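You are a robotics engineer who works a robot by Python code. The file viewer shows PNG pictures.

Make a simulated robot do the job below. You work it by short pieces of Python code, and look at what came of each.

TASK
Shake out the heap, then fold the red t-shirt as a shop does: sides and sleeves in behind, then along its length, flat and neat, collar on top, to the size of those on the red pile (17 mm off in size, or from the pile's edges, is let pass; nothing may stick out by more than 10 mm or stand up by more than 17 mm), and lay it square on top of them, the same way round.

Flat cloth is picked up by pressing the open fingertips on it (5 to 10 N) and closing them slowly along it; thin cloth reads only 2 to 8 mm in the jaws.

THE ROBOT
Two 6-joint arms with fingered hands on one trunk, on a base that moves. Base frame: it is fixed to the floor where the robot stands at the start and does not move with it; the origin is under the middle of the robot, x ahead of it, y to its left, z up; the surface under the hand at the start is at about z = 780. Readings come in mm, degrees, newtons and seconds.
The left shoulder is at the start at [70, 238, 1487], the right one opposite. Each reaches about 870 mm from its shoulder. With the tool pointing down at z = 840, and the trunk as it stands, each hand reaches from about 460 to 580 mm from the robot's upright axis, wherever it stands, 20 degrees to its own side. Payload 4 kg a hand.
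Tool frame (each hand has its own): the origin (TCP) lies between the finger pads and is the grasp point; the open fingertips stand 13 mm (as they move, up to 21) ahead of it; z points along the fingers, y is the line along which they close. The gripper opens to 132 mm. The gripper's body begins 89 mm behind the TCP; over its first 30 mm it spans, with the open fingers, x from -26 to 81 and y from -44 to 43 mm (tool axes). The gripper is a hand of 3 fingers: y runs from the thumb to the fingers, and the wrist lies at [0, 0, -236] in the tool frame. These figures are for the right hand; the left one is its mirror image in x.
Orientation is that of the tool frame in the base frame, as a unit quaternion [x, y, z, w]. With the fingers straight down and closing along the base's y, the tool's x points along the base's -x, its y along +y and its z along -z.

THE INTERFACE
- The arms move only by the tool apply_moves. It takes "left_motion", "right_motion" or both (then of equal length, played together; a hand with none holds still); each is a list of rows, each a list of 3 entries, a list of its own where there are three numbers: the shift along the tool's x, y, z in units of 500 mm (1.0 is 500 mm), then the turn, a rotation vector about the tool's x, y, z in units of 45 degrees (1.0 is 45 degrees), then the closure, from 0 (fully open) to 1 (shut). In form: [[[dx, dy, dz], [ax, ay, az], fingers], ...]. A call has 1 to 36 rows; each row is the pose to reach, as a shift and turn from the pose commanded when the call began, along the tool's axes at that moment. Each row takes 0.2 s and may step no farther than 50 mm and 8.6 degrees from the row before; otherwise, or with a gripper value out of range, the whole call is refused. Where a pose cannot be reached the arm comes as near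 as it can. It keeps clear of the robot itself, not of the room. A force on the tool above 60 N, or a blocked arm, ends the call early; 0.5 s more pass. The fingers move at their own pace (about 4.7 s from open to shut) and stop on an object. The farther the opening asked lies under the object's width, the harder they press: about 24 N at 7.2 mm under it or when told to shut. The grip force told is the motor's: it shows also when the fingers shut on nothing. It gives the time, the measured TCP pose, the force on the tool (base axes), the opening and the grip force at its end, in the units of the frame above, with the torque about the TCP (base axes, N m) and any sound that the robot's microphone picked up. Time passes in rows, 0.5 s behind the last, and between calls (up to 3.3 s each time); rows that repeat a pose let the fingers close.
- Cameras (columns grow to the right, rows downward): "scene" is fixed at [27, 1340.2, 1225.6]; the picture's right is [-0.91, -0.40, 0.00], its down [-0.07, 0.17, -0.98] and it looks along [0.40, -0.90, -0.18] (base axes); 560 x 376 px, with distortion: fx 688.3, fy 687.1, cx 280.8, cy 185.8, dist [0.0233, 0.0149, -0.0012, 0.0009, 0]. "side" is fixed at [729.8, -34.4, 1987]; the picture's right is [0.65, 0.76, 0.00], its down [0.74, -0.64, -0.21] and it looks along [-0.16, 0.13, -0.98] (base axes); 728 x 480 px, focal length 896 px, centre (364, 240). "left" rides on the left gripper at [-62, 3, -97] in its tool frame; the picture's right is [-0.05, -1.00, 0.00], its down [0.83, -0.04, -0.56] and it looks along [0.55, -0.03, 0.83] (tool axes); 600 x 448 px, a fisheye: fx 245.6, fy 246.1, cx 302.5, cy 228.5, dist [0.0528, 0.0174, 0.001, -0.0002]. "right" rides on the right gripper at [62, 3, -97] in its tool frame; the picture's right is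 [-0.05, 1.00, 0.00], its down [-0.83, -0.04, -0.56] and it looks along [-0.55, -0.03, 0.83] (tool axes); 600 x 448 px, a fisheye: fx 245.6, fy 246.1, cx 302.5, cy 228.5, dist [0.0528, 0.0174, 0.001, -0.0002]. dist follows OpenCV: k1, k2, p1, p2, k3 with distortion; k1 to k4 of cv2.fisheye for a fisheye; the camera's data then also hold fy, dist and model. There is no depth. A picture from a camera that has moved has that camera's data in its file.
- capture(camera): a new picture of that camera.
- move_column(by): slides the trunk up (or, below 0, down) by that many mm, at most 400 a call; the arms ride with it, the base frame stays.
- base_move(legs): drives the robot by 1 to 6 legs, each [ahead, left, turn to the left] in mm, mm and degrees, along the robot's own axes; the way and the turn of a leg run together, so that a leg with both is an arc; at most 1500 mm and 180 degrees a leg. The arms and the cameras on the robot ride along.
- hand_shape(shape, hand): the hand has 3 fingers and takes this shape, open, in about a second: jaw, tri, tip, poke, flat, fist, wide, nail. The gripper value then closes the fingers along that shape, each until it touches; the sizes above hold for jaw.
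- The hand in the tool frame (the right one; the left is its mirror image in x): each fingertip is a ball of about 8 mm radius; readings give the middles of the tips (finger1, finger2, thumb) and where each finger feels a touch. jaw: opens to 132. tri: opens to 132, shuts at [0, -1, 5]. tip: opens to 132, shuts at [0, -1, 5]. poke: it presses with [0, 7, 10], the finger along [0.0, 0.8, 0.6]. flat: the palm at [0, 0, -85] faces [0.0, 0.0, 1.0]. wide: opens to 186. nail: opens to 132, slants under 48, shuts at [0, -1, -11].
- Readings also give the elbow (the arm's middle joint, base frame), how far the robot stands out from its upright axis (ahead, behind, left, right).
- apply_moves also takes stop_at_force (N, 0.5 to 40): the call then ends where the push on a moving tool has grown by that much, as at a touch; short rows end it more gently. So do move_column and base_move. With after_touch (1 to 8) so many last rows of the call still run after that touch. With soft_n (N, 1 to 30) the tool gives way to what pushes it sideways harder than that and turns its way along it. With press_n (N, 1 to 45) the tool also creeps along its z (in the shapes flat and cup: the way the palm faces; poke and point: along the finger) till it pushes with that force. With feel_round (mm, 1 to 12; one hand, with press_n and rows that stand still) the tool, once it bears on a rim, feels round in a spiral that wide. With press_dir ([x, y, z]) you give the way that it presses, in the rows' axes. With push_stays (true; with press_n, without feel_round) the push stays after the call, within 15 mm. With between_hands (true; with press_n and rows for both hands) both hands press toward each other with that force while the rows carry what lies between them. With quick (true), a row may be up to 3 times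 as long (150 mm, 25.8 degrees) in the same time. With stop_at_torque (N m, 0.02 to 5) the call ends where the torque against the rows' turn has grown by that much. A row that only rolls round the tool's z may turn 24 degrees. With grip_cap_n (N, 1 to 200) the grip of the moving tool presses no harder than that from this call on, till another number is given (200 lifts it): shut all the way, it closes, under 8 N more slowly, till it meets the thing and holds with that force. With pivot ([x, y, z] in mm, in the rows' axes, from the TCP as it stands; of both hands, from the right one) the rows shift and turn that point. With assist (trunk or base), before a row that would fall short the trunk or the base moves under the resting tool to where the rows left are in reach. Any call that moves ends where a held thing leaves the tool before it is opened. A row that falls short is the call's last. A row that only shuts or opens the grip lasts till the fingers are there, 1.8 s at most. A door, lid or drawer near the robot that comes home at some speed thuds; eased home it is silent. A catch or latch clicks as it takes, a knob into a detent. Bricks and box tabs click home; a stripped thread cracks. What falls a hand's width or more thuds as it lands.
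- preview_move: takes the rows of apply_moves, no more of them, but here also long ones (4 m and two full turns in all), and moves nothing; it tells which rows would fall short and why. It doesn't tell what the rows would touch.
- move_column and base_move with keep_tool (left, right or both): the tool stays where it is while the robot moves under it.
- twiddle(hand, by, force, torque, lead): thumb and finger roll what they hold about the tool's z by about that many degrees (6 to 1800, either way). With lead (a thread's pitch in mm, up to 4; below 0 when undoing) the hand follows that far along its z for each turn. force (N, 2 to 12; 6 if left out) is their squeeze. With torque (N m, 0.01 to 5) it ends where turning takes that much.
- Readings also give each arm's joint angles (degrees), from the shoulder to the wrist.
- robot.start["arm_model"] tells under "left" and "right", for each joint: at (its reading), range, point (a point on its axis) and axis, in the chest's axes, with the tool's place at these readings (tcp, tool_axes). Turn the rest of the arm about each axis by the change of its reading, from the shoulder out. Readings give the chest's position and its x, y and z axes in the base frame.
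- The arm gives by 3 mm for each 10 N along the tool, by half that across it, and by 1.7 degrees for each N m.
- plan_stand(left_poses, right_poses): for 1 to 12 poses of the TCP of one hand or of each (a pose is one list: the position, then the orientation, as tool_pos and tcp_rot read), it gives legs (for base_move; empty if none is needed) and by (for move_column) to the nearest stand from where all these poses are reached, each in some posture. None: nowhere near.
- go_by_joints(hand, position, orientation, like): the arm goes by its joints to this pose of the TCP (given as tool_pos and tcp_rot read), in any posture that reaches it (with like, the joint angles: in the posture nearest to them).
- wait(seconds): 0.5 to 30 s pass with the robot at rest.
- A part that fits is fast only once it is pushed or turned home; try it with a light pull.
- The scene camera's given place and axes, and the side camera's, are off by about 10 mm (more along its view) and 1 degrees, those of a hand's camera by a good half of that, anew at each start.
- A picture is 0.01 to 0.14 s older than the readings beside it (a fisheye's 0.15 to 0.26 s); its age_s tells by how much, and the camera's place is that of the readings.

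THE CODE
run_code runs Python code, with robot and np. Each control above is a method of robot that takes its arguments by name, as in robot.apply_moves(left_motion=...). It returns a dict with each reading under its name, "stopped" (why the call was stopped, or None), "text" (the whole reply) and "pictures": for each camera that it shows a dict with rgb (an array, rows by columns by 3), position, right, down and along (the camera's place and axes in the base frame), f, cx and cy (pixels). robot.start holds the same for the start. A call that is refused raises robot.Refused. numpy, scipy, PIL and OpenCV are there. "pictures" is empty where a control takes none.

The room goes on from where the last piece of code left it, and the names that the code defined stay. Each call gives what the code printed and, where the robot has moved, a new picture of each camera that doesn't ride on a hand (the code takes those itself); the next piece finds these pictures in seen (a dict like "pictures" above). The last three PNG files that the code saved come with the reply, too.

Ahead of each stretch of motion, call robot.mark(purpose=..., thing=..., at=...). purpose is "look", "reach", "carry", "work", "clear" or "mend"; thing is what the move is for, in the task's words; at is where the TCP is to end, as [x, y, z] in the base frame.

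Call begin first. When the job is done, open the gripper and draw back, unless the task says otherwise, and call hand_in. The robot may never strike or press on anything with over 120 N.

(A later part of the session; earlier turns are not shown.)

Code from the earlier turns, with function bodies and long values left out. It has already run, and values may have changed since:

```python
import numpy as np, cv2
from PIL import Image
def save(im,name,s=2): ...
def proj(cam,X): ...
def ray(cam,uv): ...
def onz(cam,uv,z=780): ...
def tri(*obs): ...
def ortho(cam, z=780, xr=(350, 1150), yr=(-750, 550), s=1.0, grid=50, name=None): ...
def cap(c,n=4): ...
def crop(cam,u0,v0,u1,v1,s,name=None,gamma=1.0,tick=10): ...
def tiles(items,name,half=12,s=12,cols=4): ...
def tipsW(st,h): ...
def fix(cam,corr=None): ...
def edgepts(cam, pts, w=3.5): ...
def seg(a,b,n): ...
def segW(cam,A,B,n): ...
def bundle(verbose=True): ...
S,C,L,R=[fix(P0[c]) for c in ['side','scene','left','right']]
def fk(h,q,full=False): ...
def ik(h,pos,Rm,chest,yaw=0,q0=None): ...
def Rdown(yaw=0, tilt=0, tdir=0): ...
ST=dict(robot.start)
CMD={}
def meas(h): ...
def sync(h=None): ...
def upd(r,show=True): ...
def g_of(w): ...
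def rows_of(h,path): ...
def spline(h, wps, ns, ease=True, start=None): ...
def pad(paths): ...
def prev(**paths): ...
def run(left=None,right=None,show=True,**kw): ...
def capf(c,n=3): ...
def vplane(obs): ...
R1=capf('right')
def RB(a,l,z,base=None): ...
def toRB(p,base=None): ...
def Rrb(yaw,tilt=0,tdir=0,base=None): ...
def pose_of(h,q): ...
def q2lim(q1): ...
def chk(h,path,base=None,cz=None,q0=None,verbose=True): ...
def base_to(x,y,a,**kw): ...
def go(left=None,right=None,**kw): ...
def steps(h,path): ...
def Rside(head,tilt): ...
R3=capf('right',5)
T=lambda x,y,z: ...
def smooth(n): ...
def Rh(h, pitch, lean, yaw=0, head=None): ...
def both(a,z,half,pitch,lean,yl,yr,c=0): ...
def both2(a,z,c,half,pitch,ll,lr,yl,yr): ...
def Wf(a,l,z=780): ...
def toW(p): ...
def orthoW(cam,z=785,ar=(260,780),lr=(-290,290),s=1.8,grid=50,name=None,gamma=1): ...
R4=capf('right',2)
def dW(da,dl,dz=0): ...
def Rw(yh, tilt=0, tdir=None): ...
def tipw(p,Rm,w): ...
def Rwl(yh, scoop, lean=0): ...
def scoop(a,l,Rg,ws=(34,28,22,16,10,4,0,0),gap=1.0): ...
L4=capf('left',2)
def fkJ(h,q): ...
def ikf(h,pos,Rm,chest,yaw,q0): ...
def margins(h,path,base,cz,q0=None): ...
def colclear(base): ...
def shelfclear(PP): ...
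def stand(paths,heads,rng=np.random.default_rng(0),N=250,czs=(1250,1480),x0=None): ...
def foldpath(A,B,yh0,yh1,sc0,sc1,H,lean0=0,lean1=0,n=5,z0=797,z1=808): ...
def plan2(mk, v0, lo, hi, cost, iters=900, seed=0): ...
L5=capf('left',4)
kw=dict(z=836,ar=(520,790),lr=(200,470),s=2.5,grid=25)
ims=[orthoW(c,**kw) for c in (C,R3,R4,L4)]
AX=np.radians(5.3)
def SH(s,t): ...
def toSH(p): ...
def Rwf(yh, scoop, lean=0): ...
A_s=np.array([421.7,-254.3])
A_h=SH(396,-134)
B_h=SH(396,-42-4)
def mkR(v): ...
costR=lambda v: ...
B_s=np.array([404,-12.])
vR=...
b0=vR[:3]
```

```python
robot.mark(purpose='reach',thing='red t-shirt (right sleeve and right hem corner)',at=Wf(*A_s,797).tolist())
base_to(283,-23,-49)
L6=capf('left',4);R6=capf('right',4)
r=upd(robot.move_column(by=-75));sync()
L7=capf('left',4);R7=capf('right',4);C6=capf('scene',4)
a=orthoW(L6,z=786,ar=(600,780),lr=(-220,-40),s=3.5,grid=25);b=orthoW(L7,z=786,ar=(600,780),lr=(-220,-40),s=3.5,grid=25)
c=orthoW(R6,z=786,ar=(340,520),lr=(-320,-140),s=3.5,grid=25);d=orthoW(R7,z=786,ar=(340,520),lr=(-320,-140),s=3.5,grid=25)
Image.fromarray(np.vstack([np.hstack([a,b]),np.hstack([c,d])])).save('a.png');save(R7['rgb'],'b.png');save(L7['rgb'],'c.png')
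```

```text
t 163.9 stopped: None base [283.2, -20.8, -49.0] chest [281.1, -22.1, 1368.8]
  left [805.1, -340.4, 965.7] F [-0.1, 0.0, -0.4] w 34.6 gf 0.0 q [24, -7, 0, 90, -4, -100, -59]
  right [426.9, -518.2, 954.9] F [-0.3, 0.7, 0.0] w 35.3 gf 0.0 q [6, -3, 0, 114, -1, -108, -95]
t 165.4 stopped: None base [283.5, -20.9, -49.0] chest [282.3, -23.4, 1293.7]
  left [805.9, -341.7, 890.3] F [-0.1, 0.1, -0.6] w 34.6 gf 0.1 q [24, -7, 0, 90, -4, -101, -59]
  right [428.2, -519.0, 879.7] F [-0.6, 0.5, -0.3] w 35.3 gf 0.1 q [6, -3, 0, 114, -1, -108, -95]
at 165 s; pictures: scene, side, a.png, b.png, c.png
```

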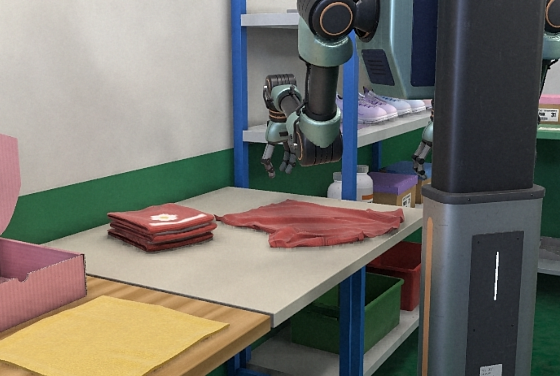

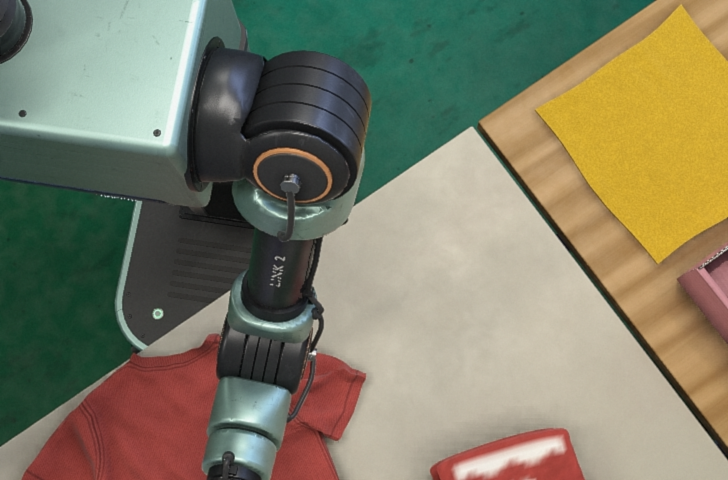

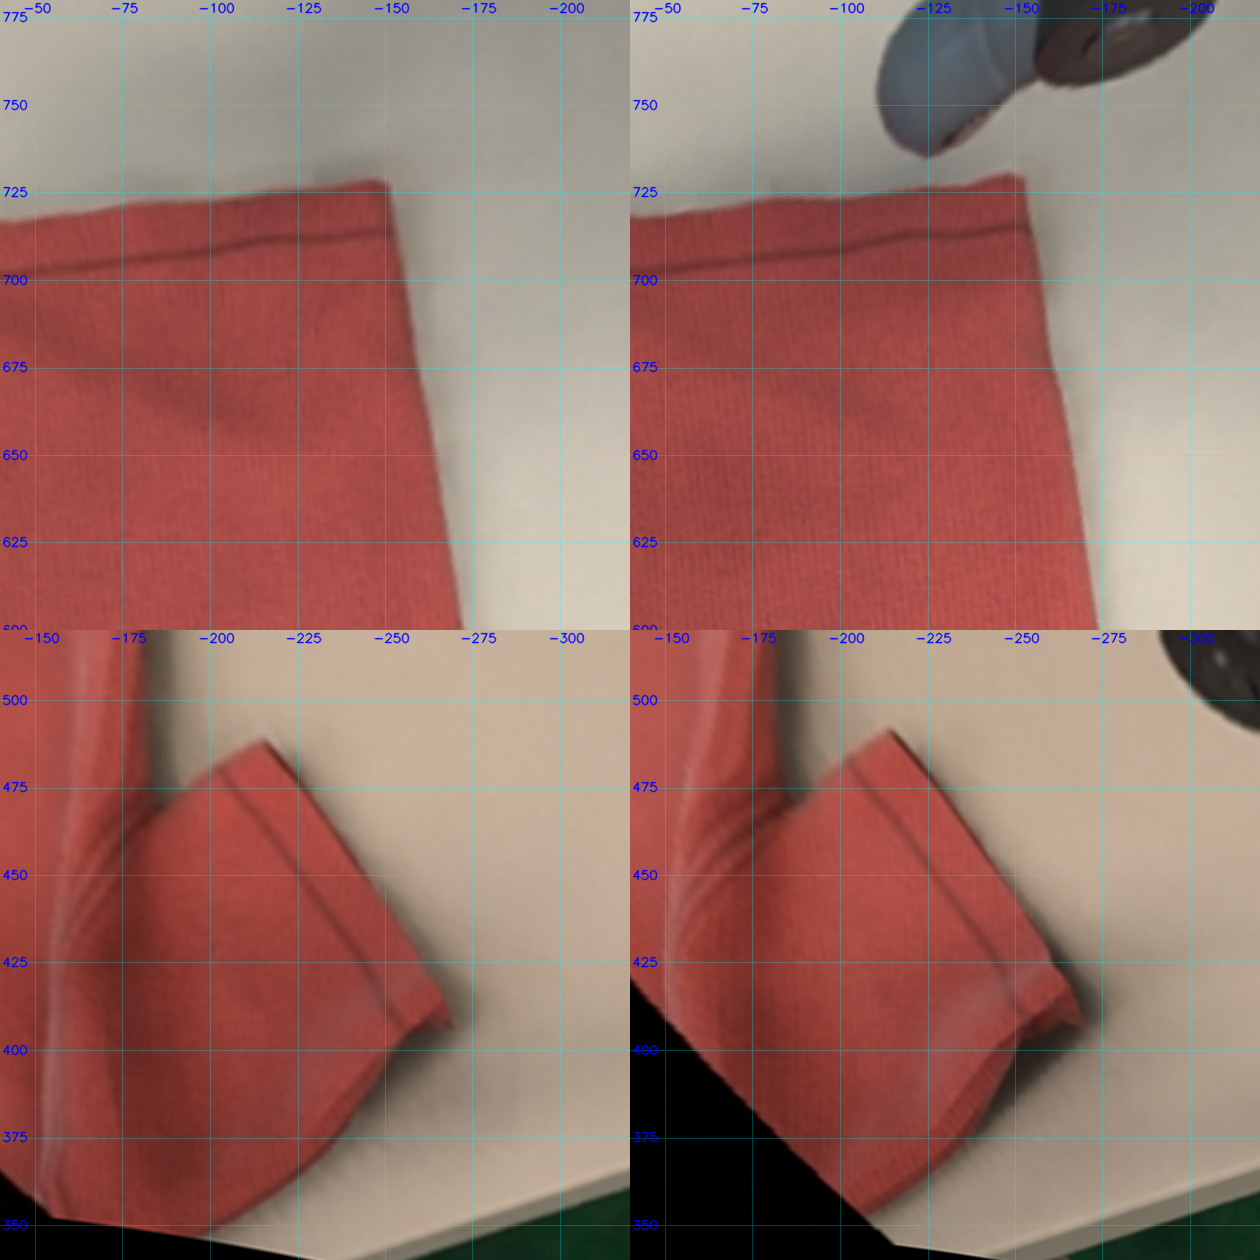

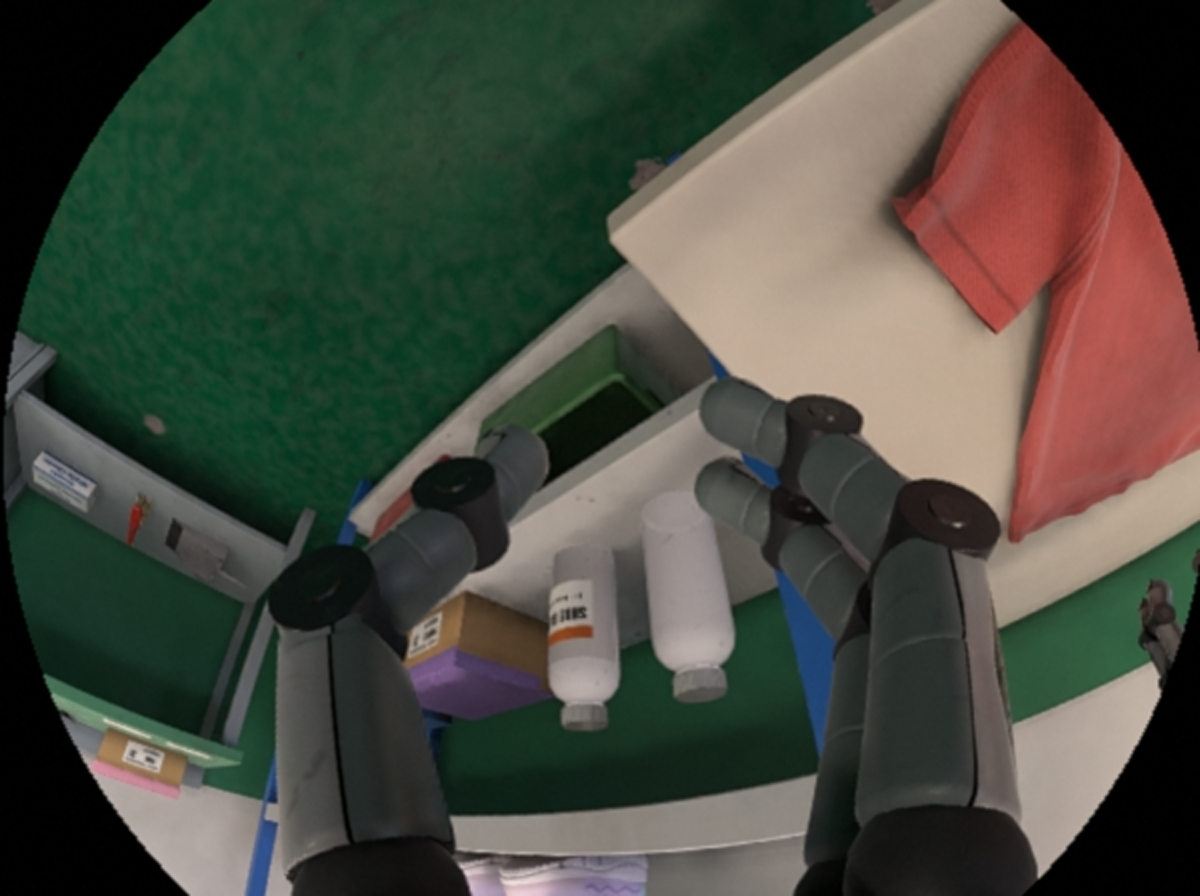

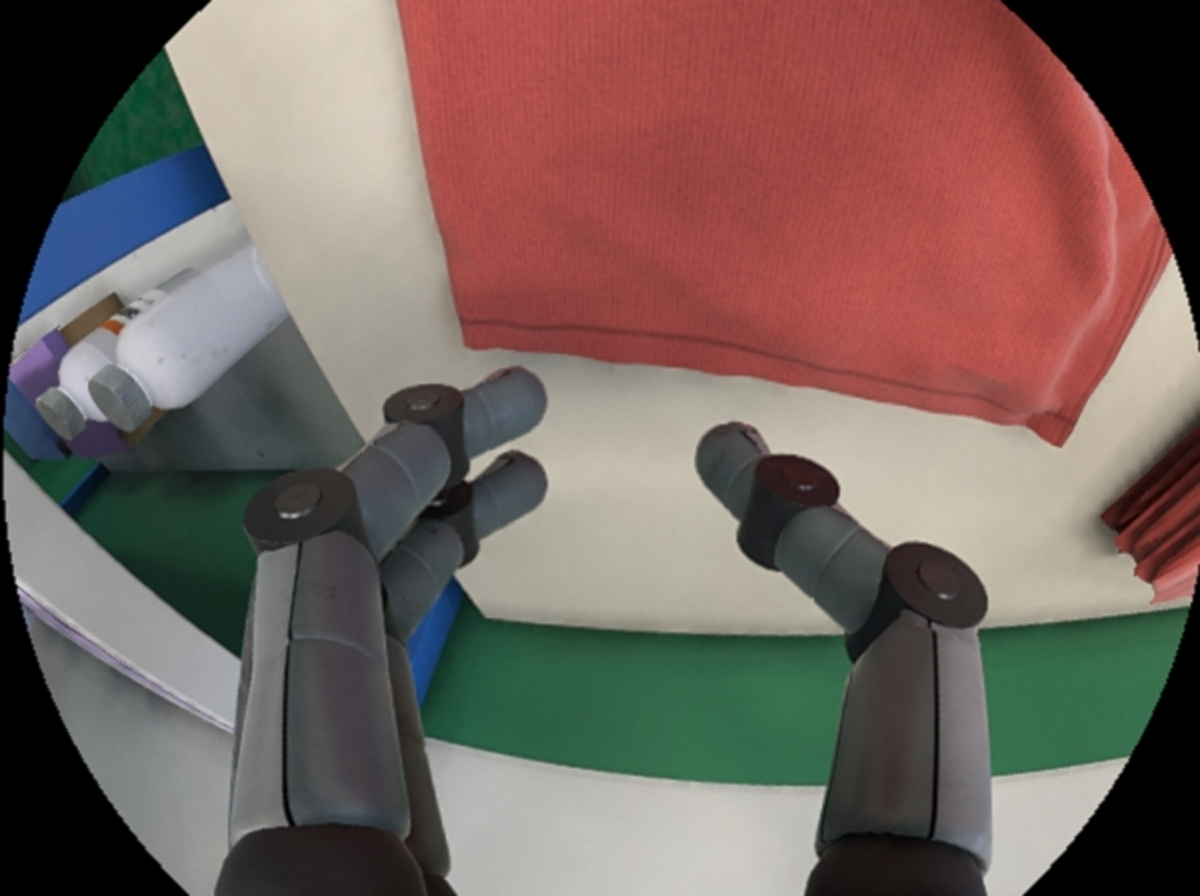

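```python
A_s=np.array([424,-247.5]);A_h=np.array([702,-142.5])
RsA=Rwl(122,25,-18);RhA=Rwf(98,7,-9)
ws=(28,22,16,10,4,0,0)
scR=scoop(*A_s,RsA,ws,gap=0);scL=scoop(*A_h,RhA,ws,gap=-0.5)
print(tipw(*scR[0][:2],28).round(),tipw(*scL[0][:2],28).round())
pr=spline('right',[(scR[0][0]+dW(5,-12,45),RsA,g_of(28)),scR[0]],[9,5])
pl=spline('left',[(scL[0][0]+dW(0,0,40),RhA,g_of(28)),scL[0]],[9,5])
chk('left',pl+scL);chk('right',pr+scR);prev(left=pl+scL[1:],right=pr+scR[1:])
```

```text
[[ 508. -380.  809.]
 [ 485. -384.  802.]
 [ 508. -422.  788.]] [[ 782. -437.  788.]
 [ 805. -443.  791.]
 [ 804. -397.  796.]]
left maxerr 0.0 body margin 0.7 qmin [25, -15, 0, 25, -22, -100, -59] qmax [52, -8, 0, 89, -5, -76, -40]
right maxerr 0.8 body margin 3.0 qmin [6, -7, 0, 86, 1, -115, -144] qmax [14, -3, 0, 114, 25, -108, -96]
left 20 max step (16.2, 2.2)
right 20 max step (22.9, 8.2)
every row is in reach
left fingertips at the last pose, as now bent (base frame): [[781.0, -439.0, 784.0], [804.0, -446.0, 788.0], [806.0, -393.0, 794.0]]
right fingertips at the last pose, as now bent (base frame): [[483.0, -379.0, 798.0], [506.0, -376.0, 805.0], [508.0, -425.0, 781.0]]
at 165 s; pictures: scene, side
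```

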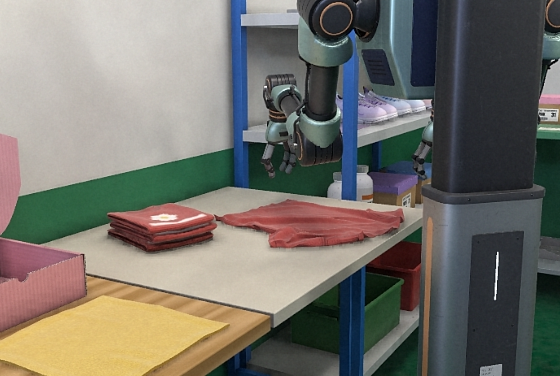

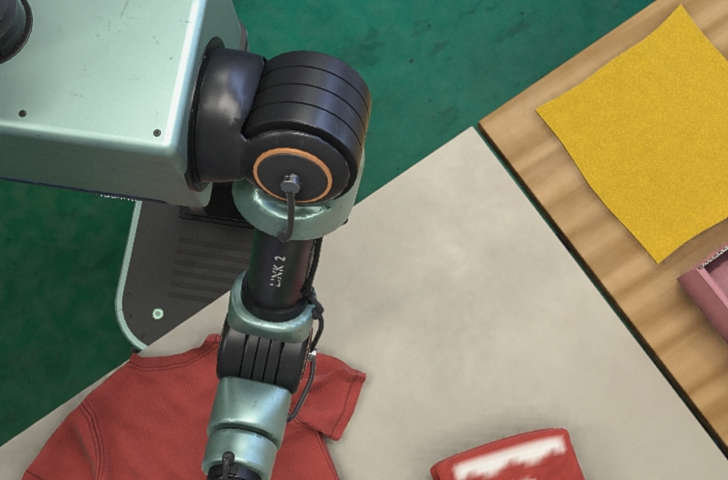

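```python
r=go(left=pl,right=pr)
La=capf('left',1);Ra=capf('right',1)
r=go(left=scL[1:],right=scR[1:])
Lb=capf('left',1);Rb=capf('right',1)
Image.fromarray(np.vstack([np.hstack([La['rgb'],Ra['rgb']]),np.hstack([Lb['rgb'],Rb['rgb']])])).save('a.png')
Image.fromarray(np.hstack([crop(Lb,200,130,400,330,3),crop(Rb,200,130,400,330,3)])).save('b.png')
```

```text
t 168.6 stopped: None base [283.5, -20.9, -49.0] chest [281.5, -23.2, 1293.9]
  left [798.3, -421.3, 798.2] F [-0.3, -1.0, 5.2] w 28.8 gf 0.0 q [51, -14, 0, 28, -20, -78, -41]
  right [501.5, -404.8, 802.5] F [0.3, -0.7, 6.4] w 28.6 gf 0.0 q [12, -7, 0, 87, 23, -109, -144]
  ! left off by [ 0.3 -2.3  1.8]
  ! right off by [ 0.2 -1.3  2.2]
t 170.3 stopped: None base [283.5, -20.8, -49.0] chest [282.3, -23.8, 1293.8]
  left [798.3, -419.6, 794.6] F [0.1, -0.2, 1.2] w 4.8 gf 21.6 q [50, -14, 0, 27, -21, -78, -41]
  right [500.4, -403.6, 795.4] F [-0.3, 1.0, 0.7] w 5.0 gf 10.8 q [11, -7, 0, 86, 23, -108, -144]
at 170 s; pictures: scene, side, a.png, b.png
```

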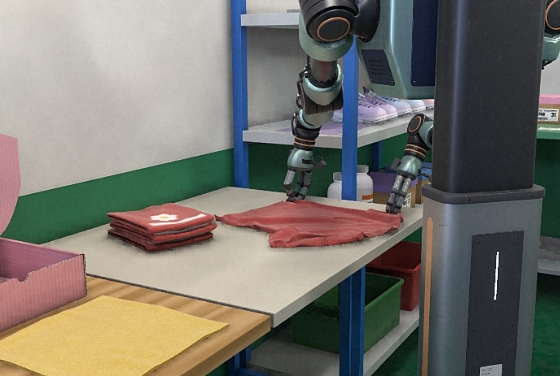

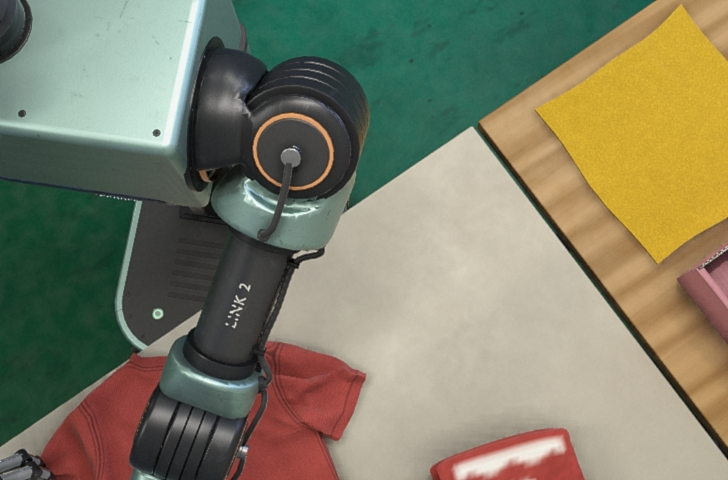

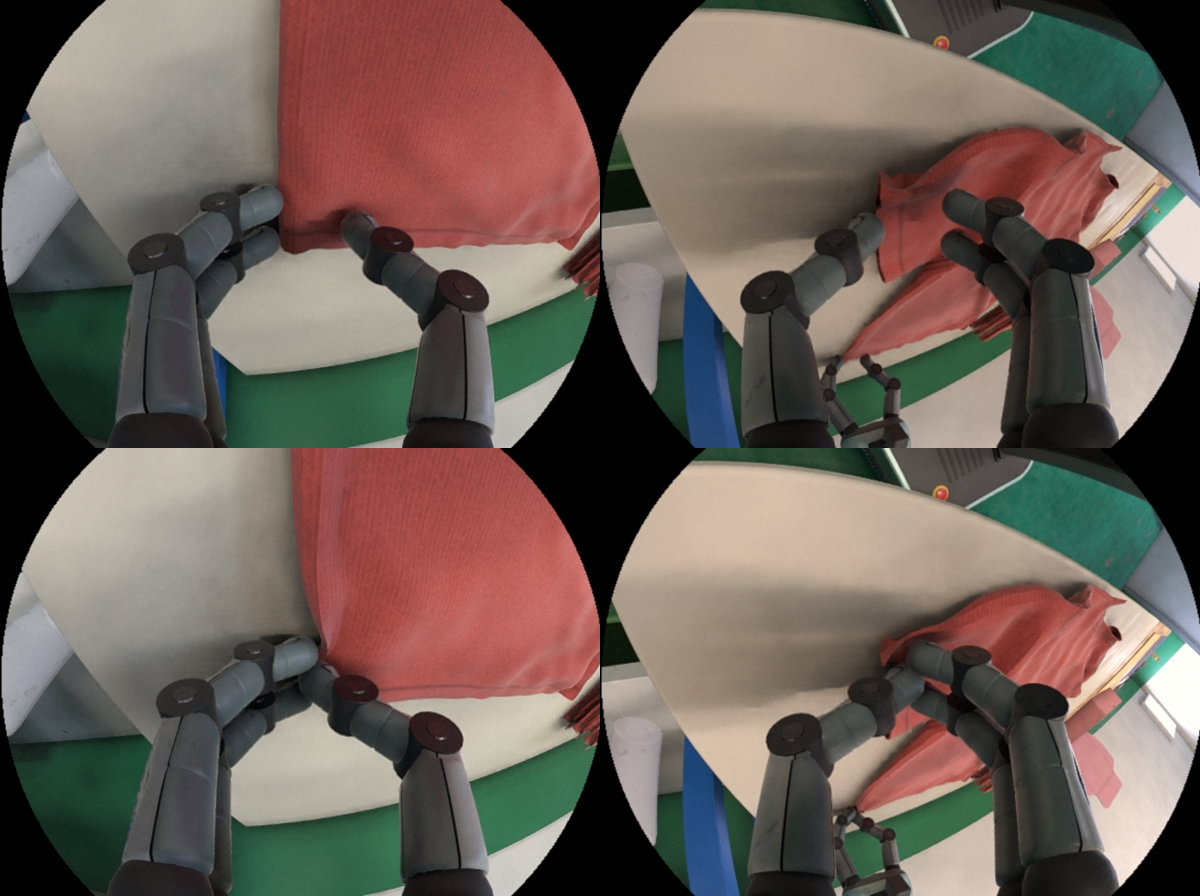

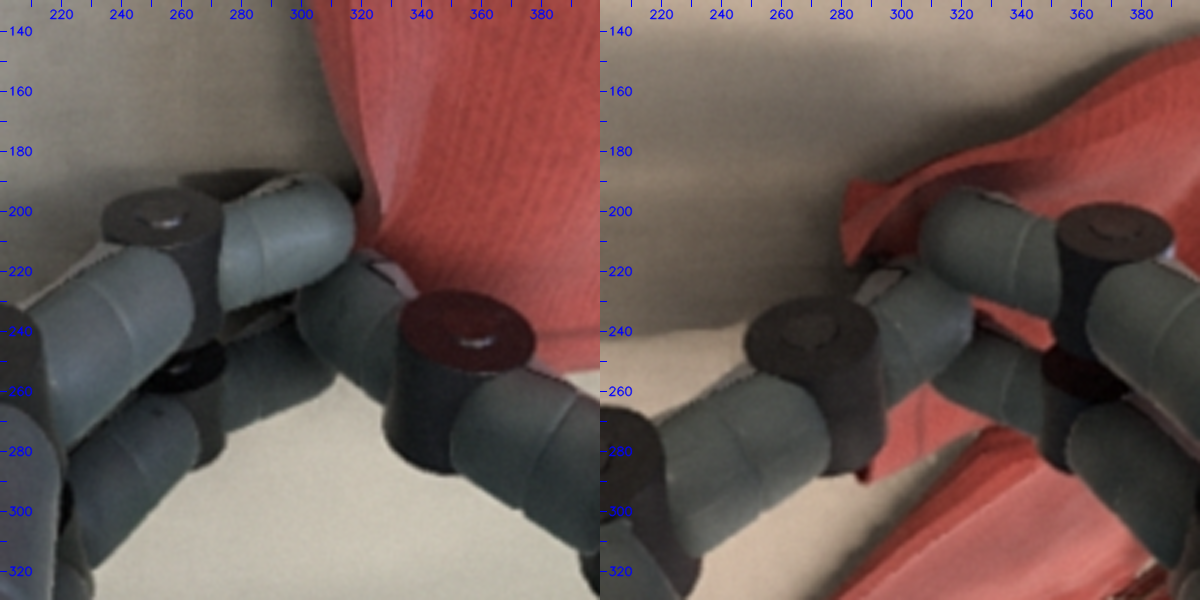

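```python
robot.mark(purpose='work',thing='red t-shirt (fold the right side and sleeve in)',at=Wf(404,-12,808).tolist())
pr=spline('right',[(Wf(422,-238,825),Rwl(118,25,-15),1),(Wf(418,-212,862),Rwl(106,26,-12),1)],[3,4])
pl=spline('left',[(Wf(702,-138,810),Rwf(98,4,-9),1),(Wf(701,-122,824),Rwf(97,-6,-9),1)],[3,4])
chk('left',pl);chk('right',pr)
r=go(left=pl,right=pr)
Lb=capf('left',1);Rb=capf('right',1);C6=capf('scene',2)
Image.fromarray(cv2.resize(np.hstack([Lb['rgb'],Rb['rgb']]),None,fx=1.4,fy=1.4,interpolation=cv2.INTER_CUBIC)).save('a.png');crop(C6,190,150,430,280,6,'c.png',gamma=.8)
```

```text
left maxerr 0.0 body margin 2.5 qmin [34, -14, 0, 27, -21, -86, -53] qmax [50, -11, 0, 63, -10, -77, -41]
right maxerr 8.3 body margin -5.3 qmin [6, -15, 0, 86, 15, -115, -143] qmax [11, -7, 0, 103, 23, -109, -126]
Traceback (most recent call last):
  File "code75", line 6, in <module>
    r=go(left=pl,right=pr)
  File "code24", line 5, in go
    if 'every row is in reach' not in tx: raise RuntimeError(tx)
                                          ^^^^^^^^^^^^^^^^^^^^^^
RuntimeError: right hand would fall short: row 4, 5, 6, 7 (row 4: the arm would meet the robot's body; short by 12.0 mm and 3.0 degrees; the last pose is in reach with the trunk moved by 200.0 mm; with assist the robot looks for a place from which the rows are in reach)
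left fingertips at the last pose, as now bent (base frame): [[793.0, -402.0, 819.0], [816.0, -407.0, 823.0], [806.0, -397.0, 823.0]]
right fingertips at the last pose, as now bent (base frame): [[498.0, -361.0, 859.0], [521.0, -364.0, 864.0], [509.0, -371.0, 860.0]]
at 170 s; pictures: scene, side
```

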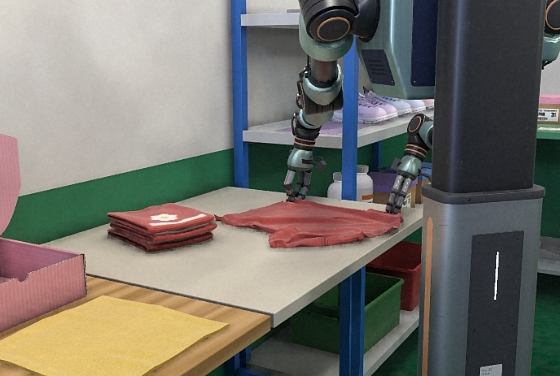

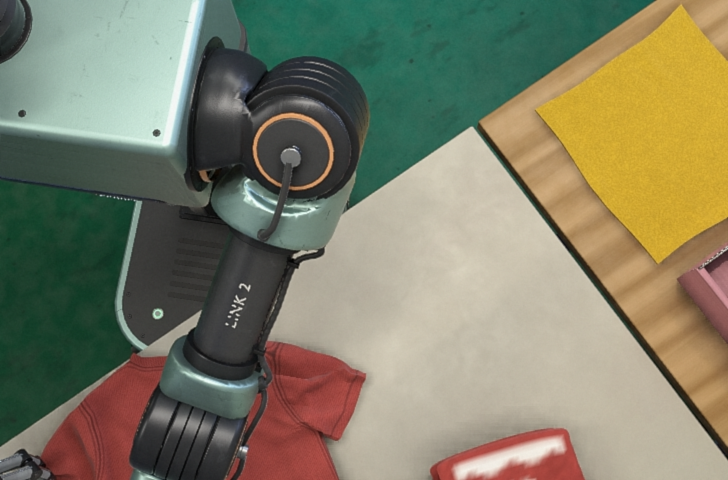

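```python
def bestR(h,p,yh,sc0,le0,base=None,cz=None,Rf=None,need=5,ws=1,wl=1,show=True):
    Rf=Rf or Rwl; base=np.array(base if base is not None else [*ST['chest position'][:2],ST['robot x, y, heading'][2]]); cz=cz or ST['chest position'][2]
    c=sorted([(ws*(s-sc0)**2+wl*(l-le0)**2,s,l) for s in range(int(sc0)-45,int(sc0)+46,3) for l in range(int(le0)-45,int(le0)+46,3)])
    for _,s,l in c:
        m=margins(h,[(p,Rf(yh,s,l),1)],base,cz)[0][0]
        if m>=need:
            if show: print(h,toW(p).round(),round(p[2]),'scoop',s,'lean',l,'margin',round(m,1))
            return Rf(yh,s,l)
    print('none');return None
Rm=bestR('right',Wf(418,-215,862),108,26,-12)
pr=spline('right',[(Wf(422,-240,825),Rwl(118,29,-18),1),(Wf(418,-215,862),Rm,1)],[3,4])
chk('right',pr)
r=go(left=pl,right=pr)
Lb=capf('left',1);Rb=capf('right',1);C6=capf('scene',2)
Image.fromarray(cv2.resize(np.hstack([Lb['rgb'],Rb['rgb']]),None,fx=1.4,fy=1.4,interpolation=cv2.INTER_CUBIC)).save('a.png');crop(C6,190,150,430,280,6,'c.png',gamma=.8)
```

```text
right [ 418. -215.] 862 scoop 29 lean -27 margin 7.3
right maxerr 0.0 body margin 3.0 qmin [2, -7, 0, 86, 24, -112, -144] qmax [12, -6, 0, 105, 34, -107, -129]
t 171.5 stopped: stopped in row 4 (right hand): the held thing left the tool; the commanded pose is now the measured one base [283.4, -20.8, -49.0] chest [282.5, -23.8, 1293.7]
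  left [800.5, -414.0, 811.3] F [0.0, 0.0, -0.6] w 0.0 gf 16.5 q [42, -14, 0, 46, -18, -84, -47]
  right [502.4, -393.2, 829.8] F [-0.4, 1.0, 0.1] w 0.0 gf 24.2 q [10, -6, 0, 92, 28, -112, -136]
at 172 s; pictures: scene, side, a.png, c.png
```

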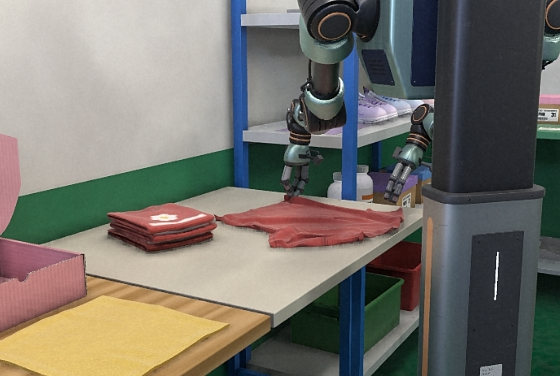

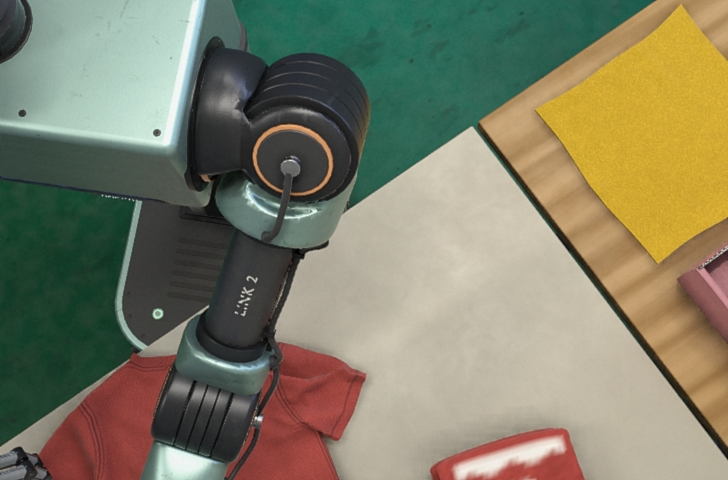

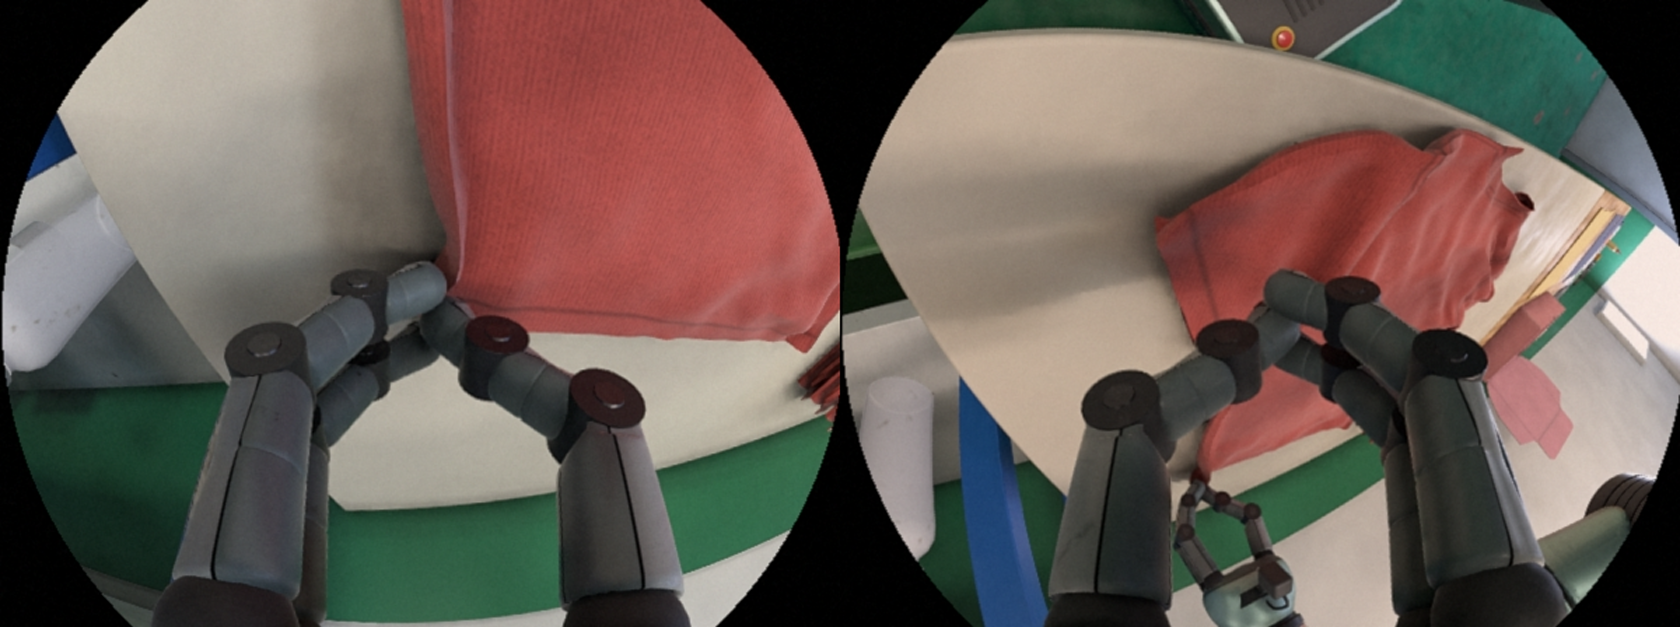

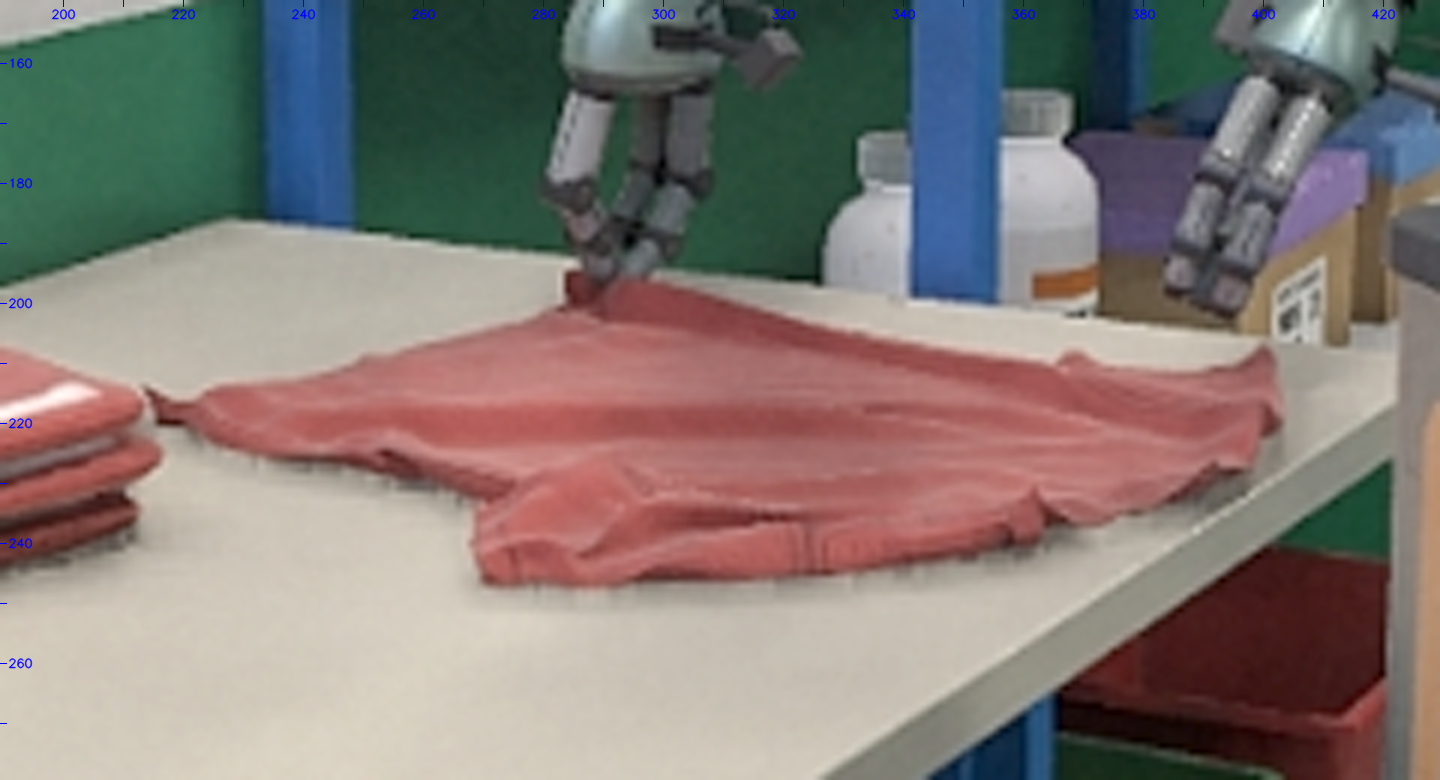

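```python
import inspect
S6=capf('side'); L6=capf('left'); R6=capf('right'); C6=capf('scene')
from PIL import Image
Image.fromarray(np.hstack([L6['rgb'],R6['rgb']]).astype(np.uint8)).resize((2400,896),Image.LANCZOS).save('hands.png')
Image.fromarray(S6['rgb'].astype(np.uint8)).resize((1456,960),Image.LANCZOS).save('side.png')
Image.fromarray(C6['rgb'].astype(np.uint8)).resize((1120,752),Image.LANCZOS).save('scene.png')
import time
```

```text
at 172 s; pictures: side.png, scene.png
```

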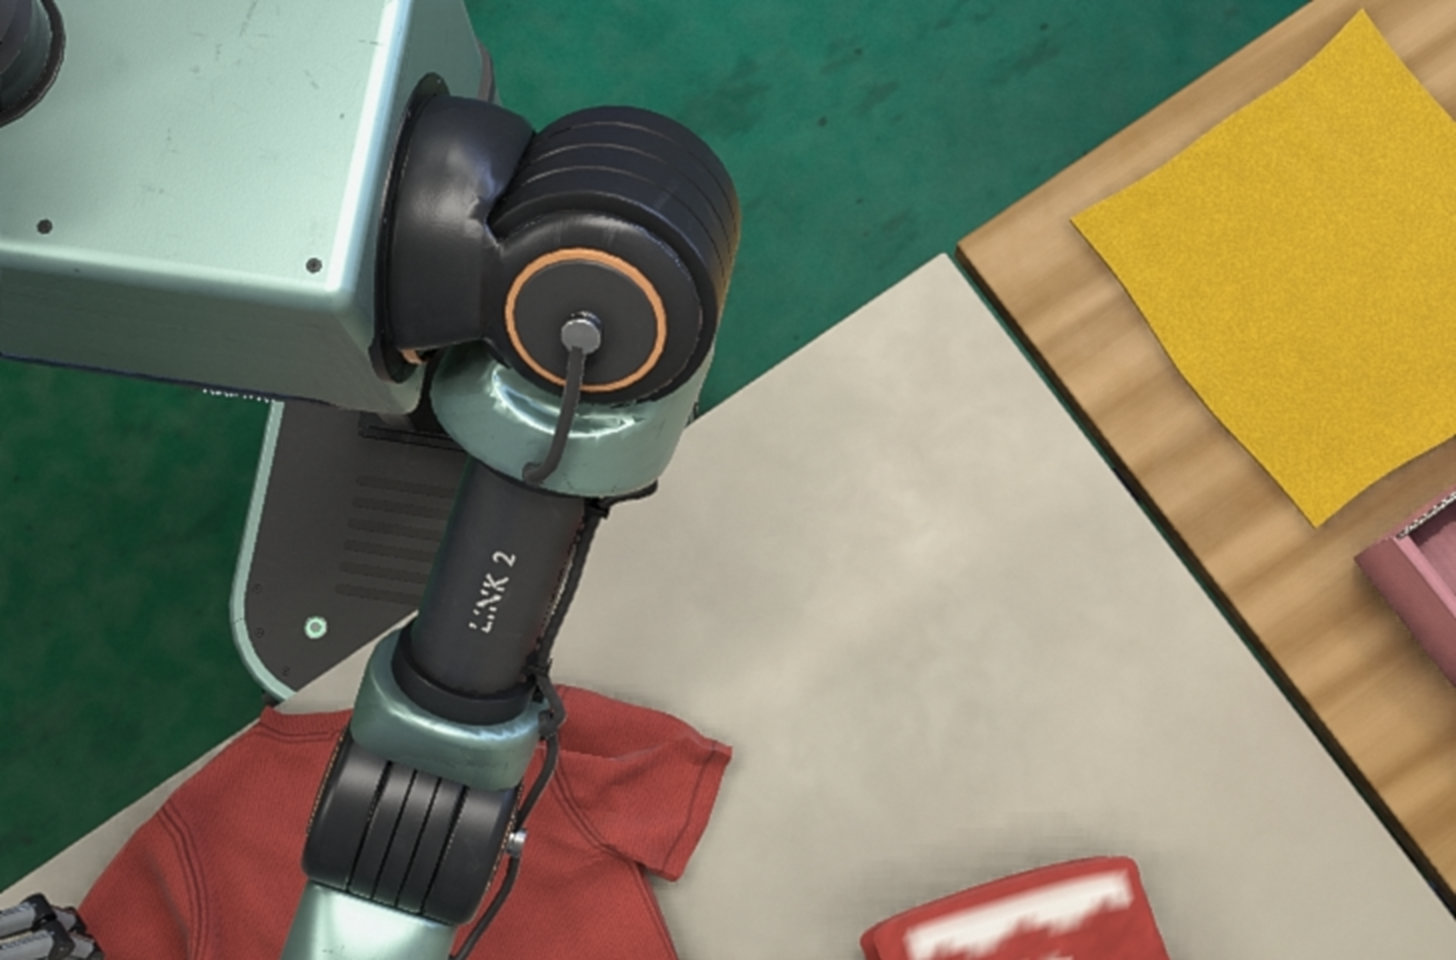

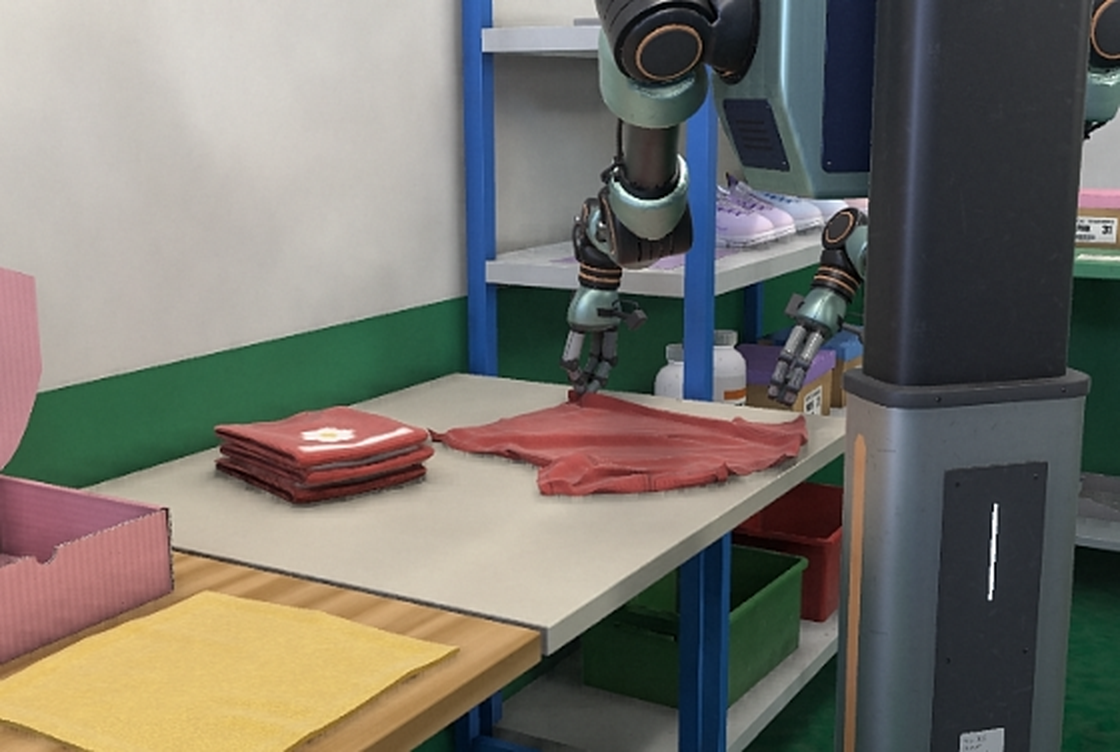

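View hands.png

```text
The path hands.png is not an absolute path, it should start with `/`. Maybe you meant /hands.png?
```

```python
Image.fromarray(L6['rgb'].astype(np.uint8)).resize((1500,1120),Image.LANCZOS).save('l.png')
Image.fromarray(R6['rgb'].astype(np.uint8)).resize((1500,1120),Image.LANCZOS).save('r.png')
crop(C6,250,165,340,225,14,'c.png')
```

```text
at 172 s; pictures: l.png, r.png, c.png
```

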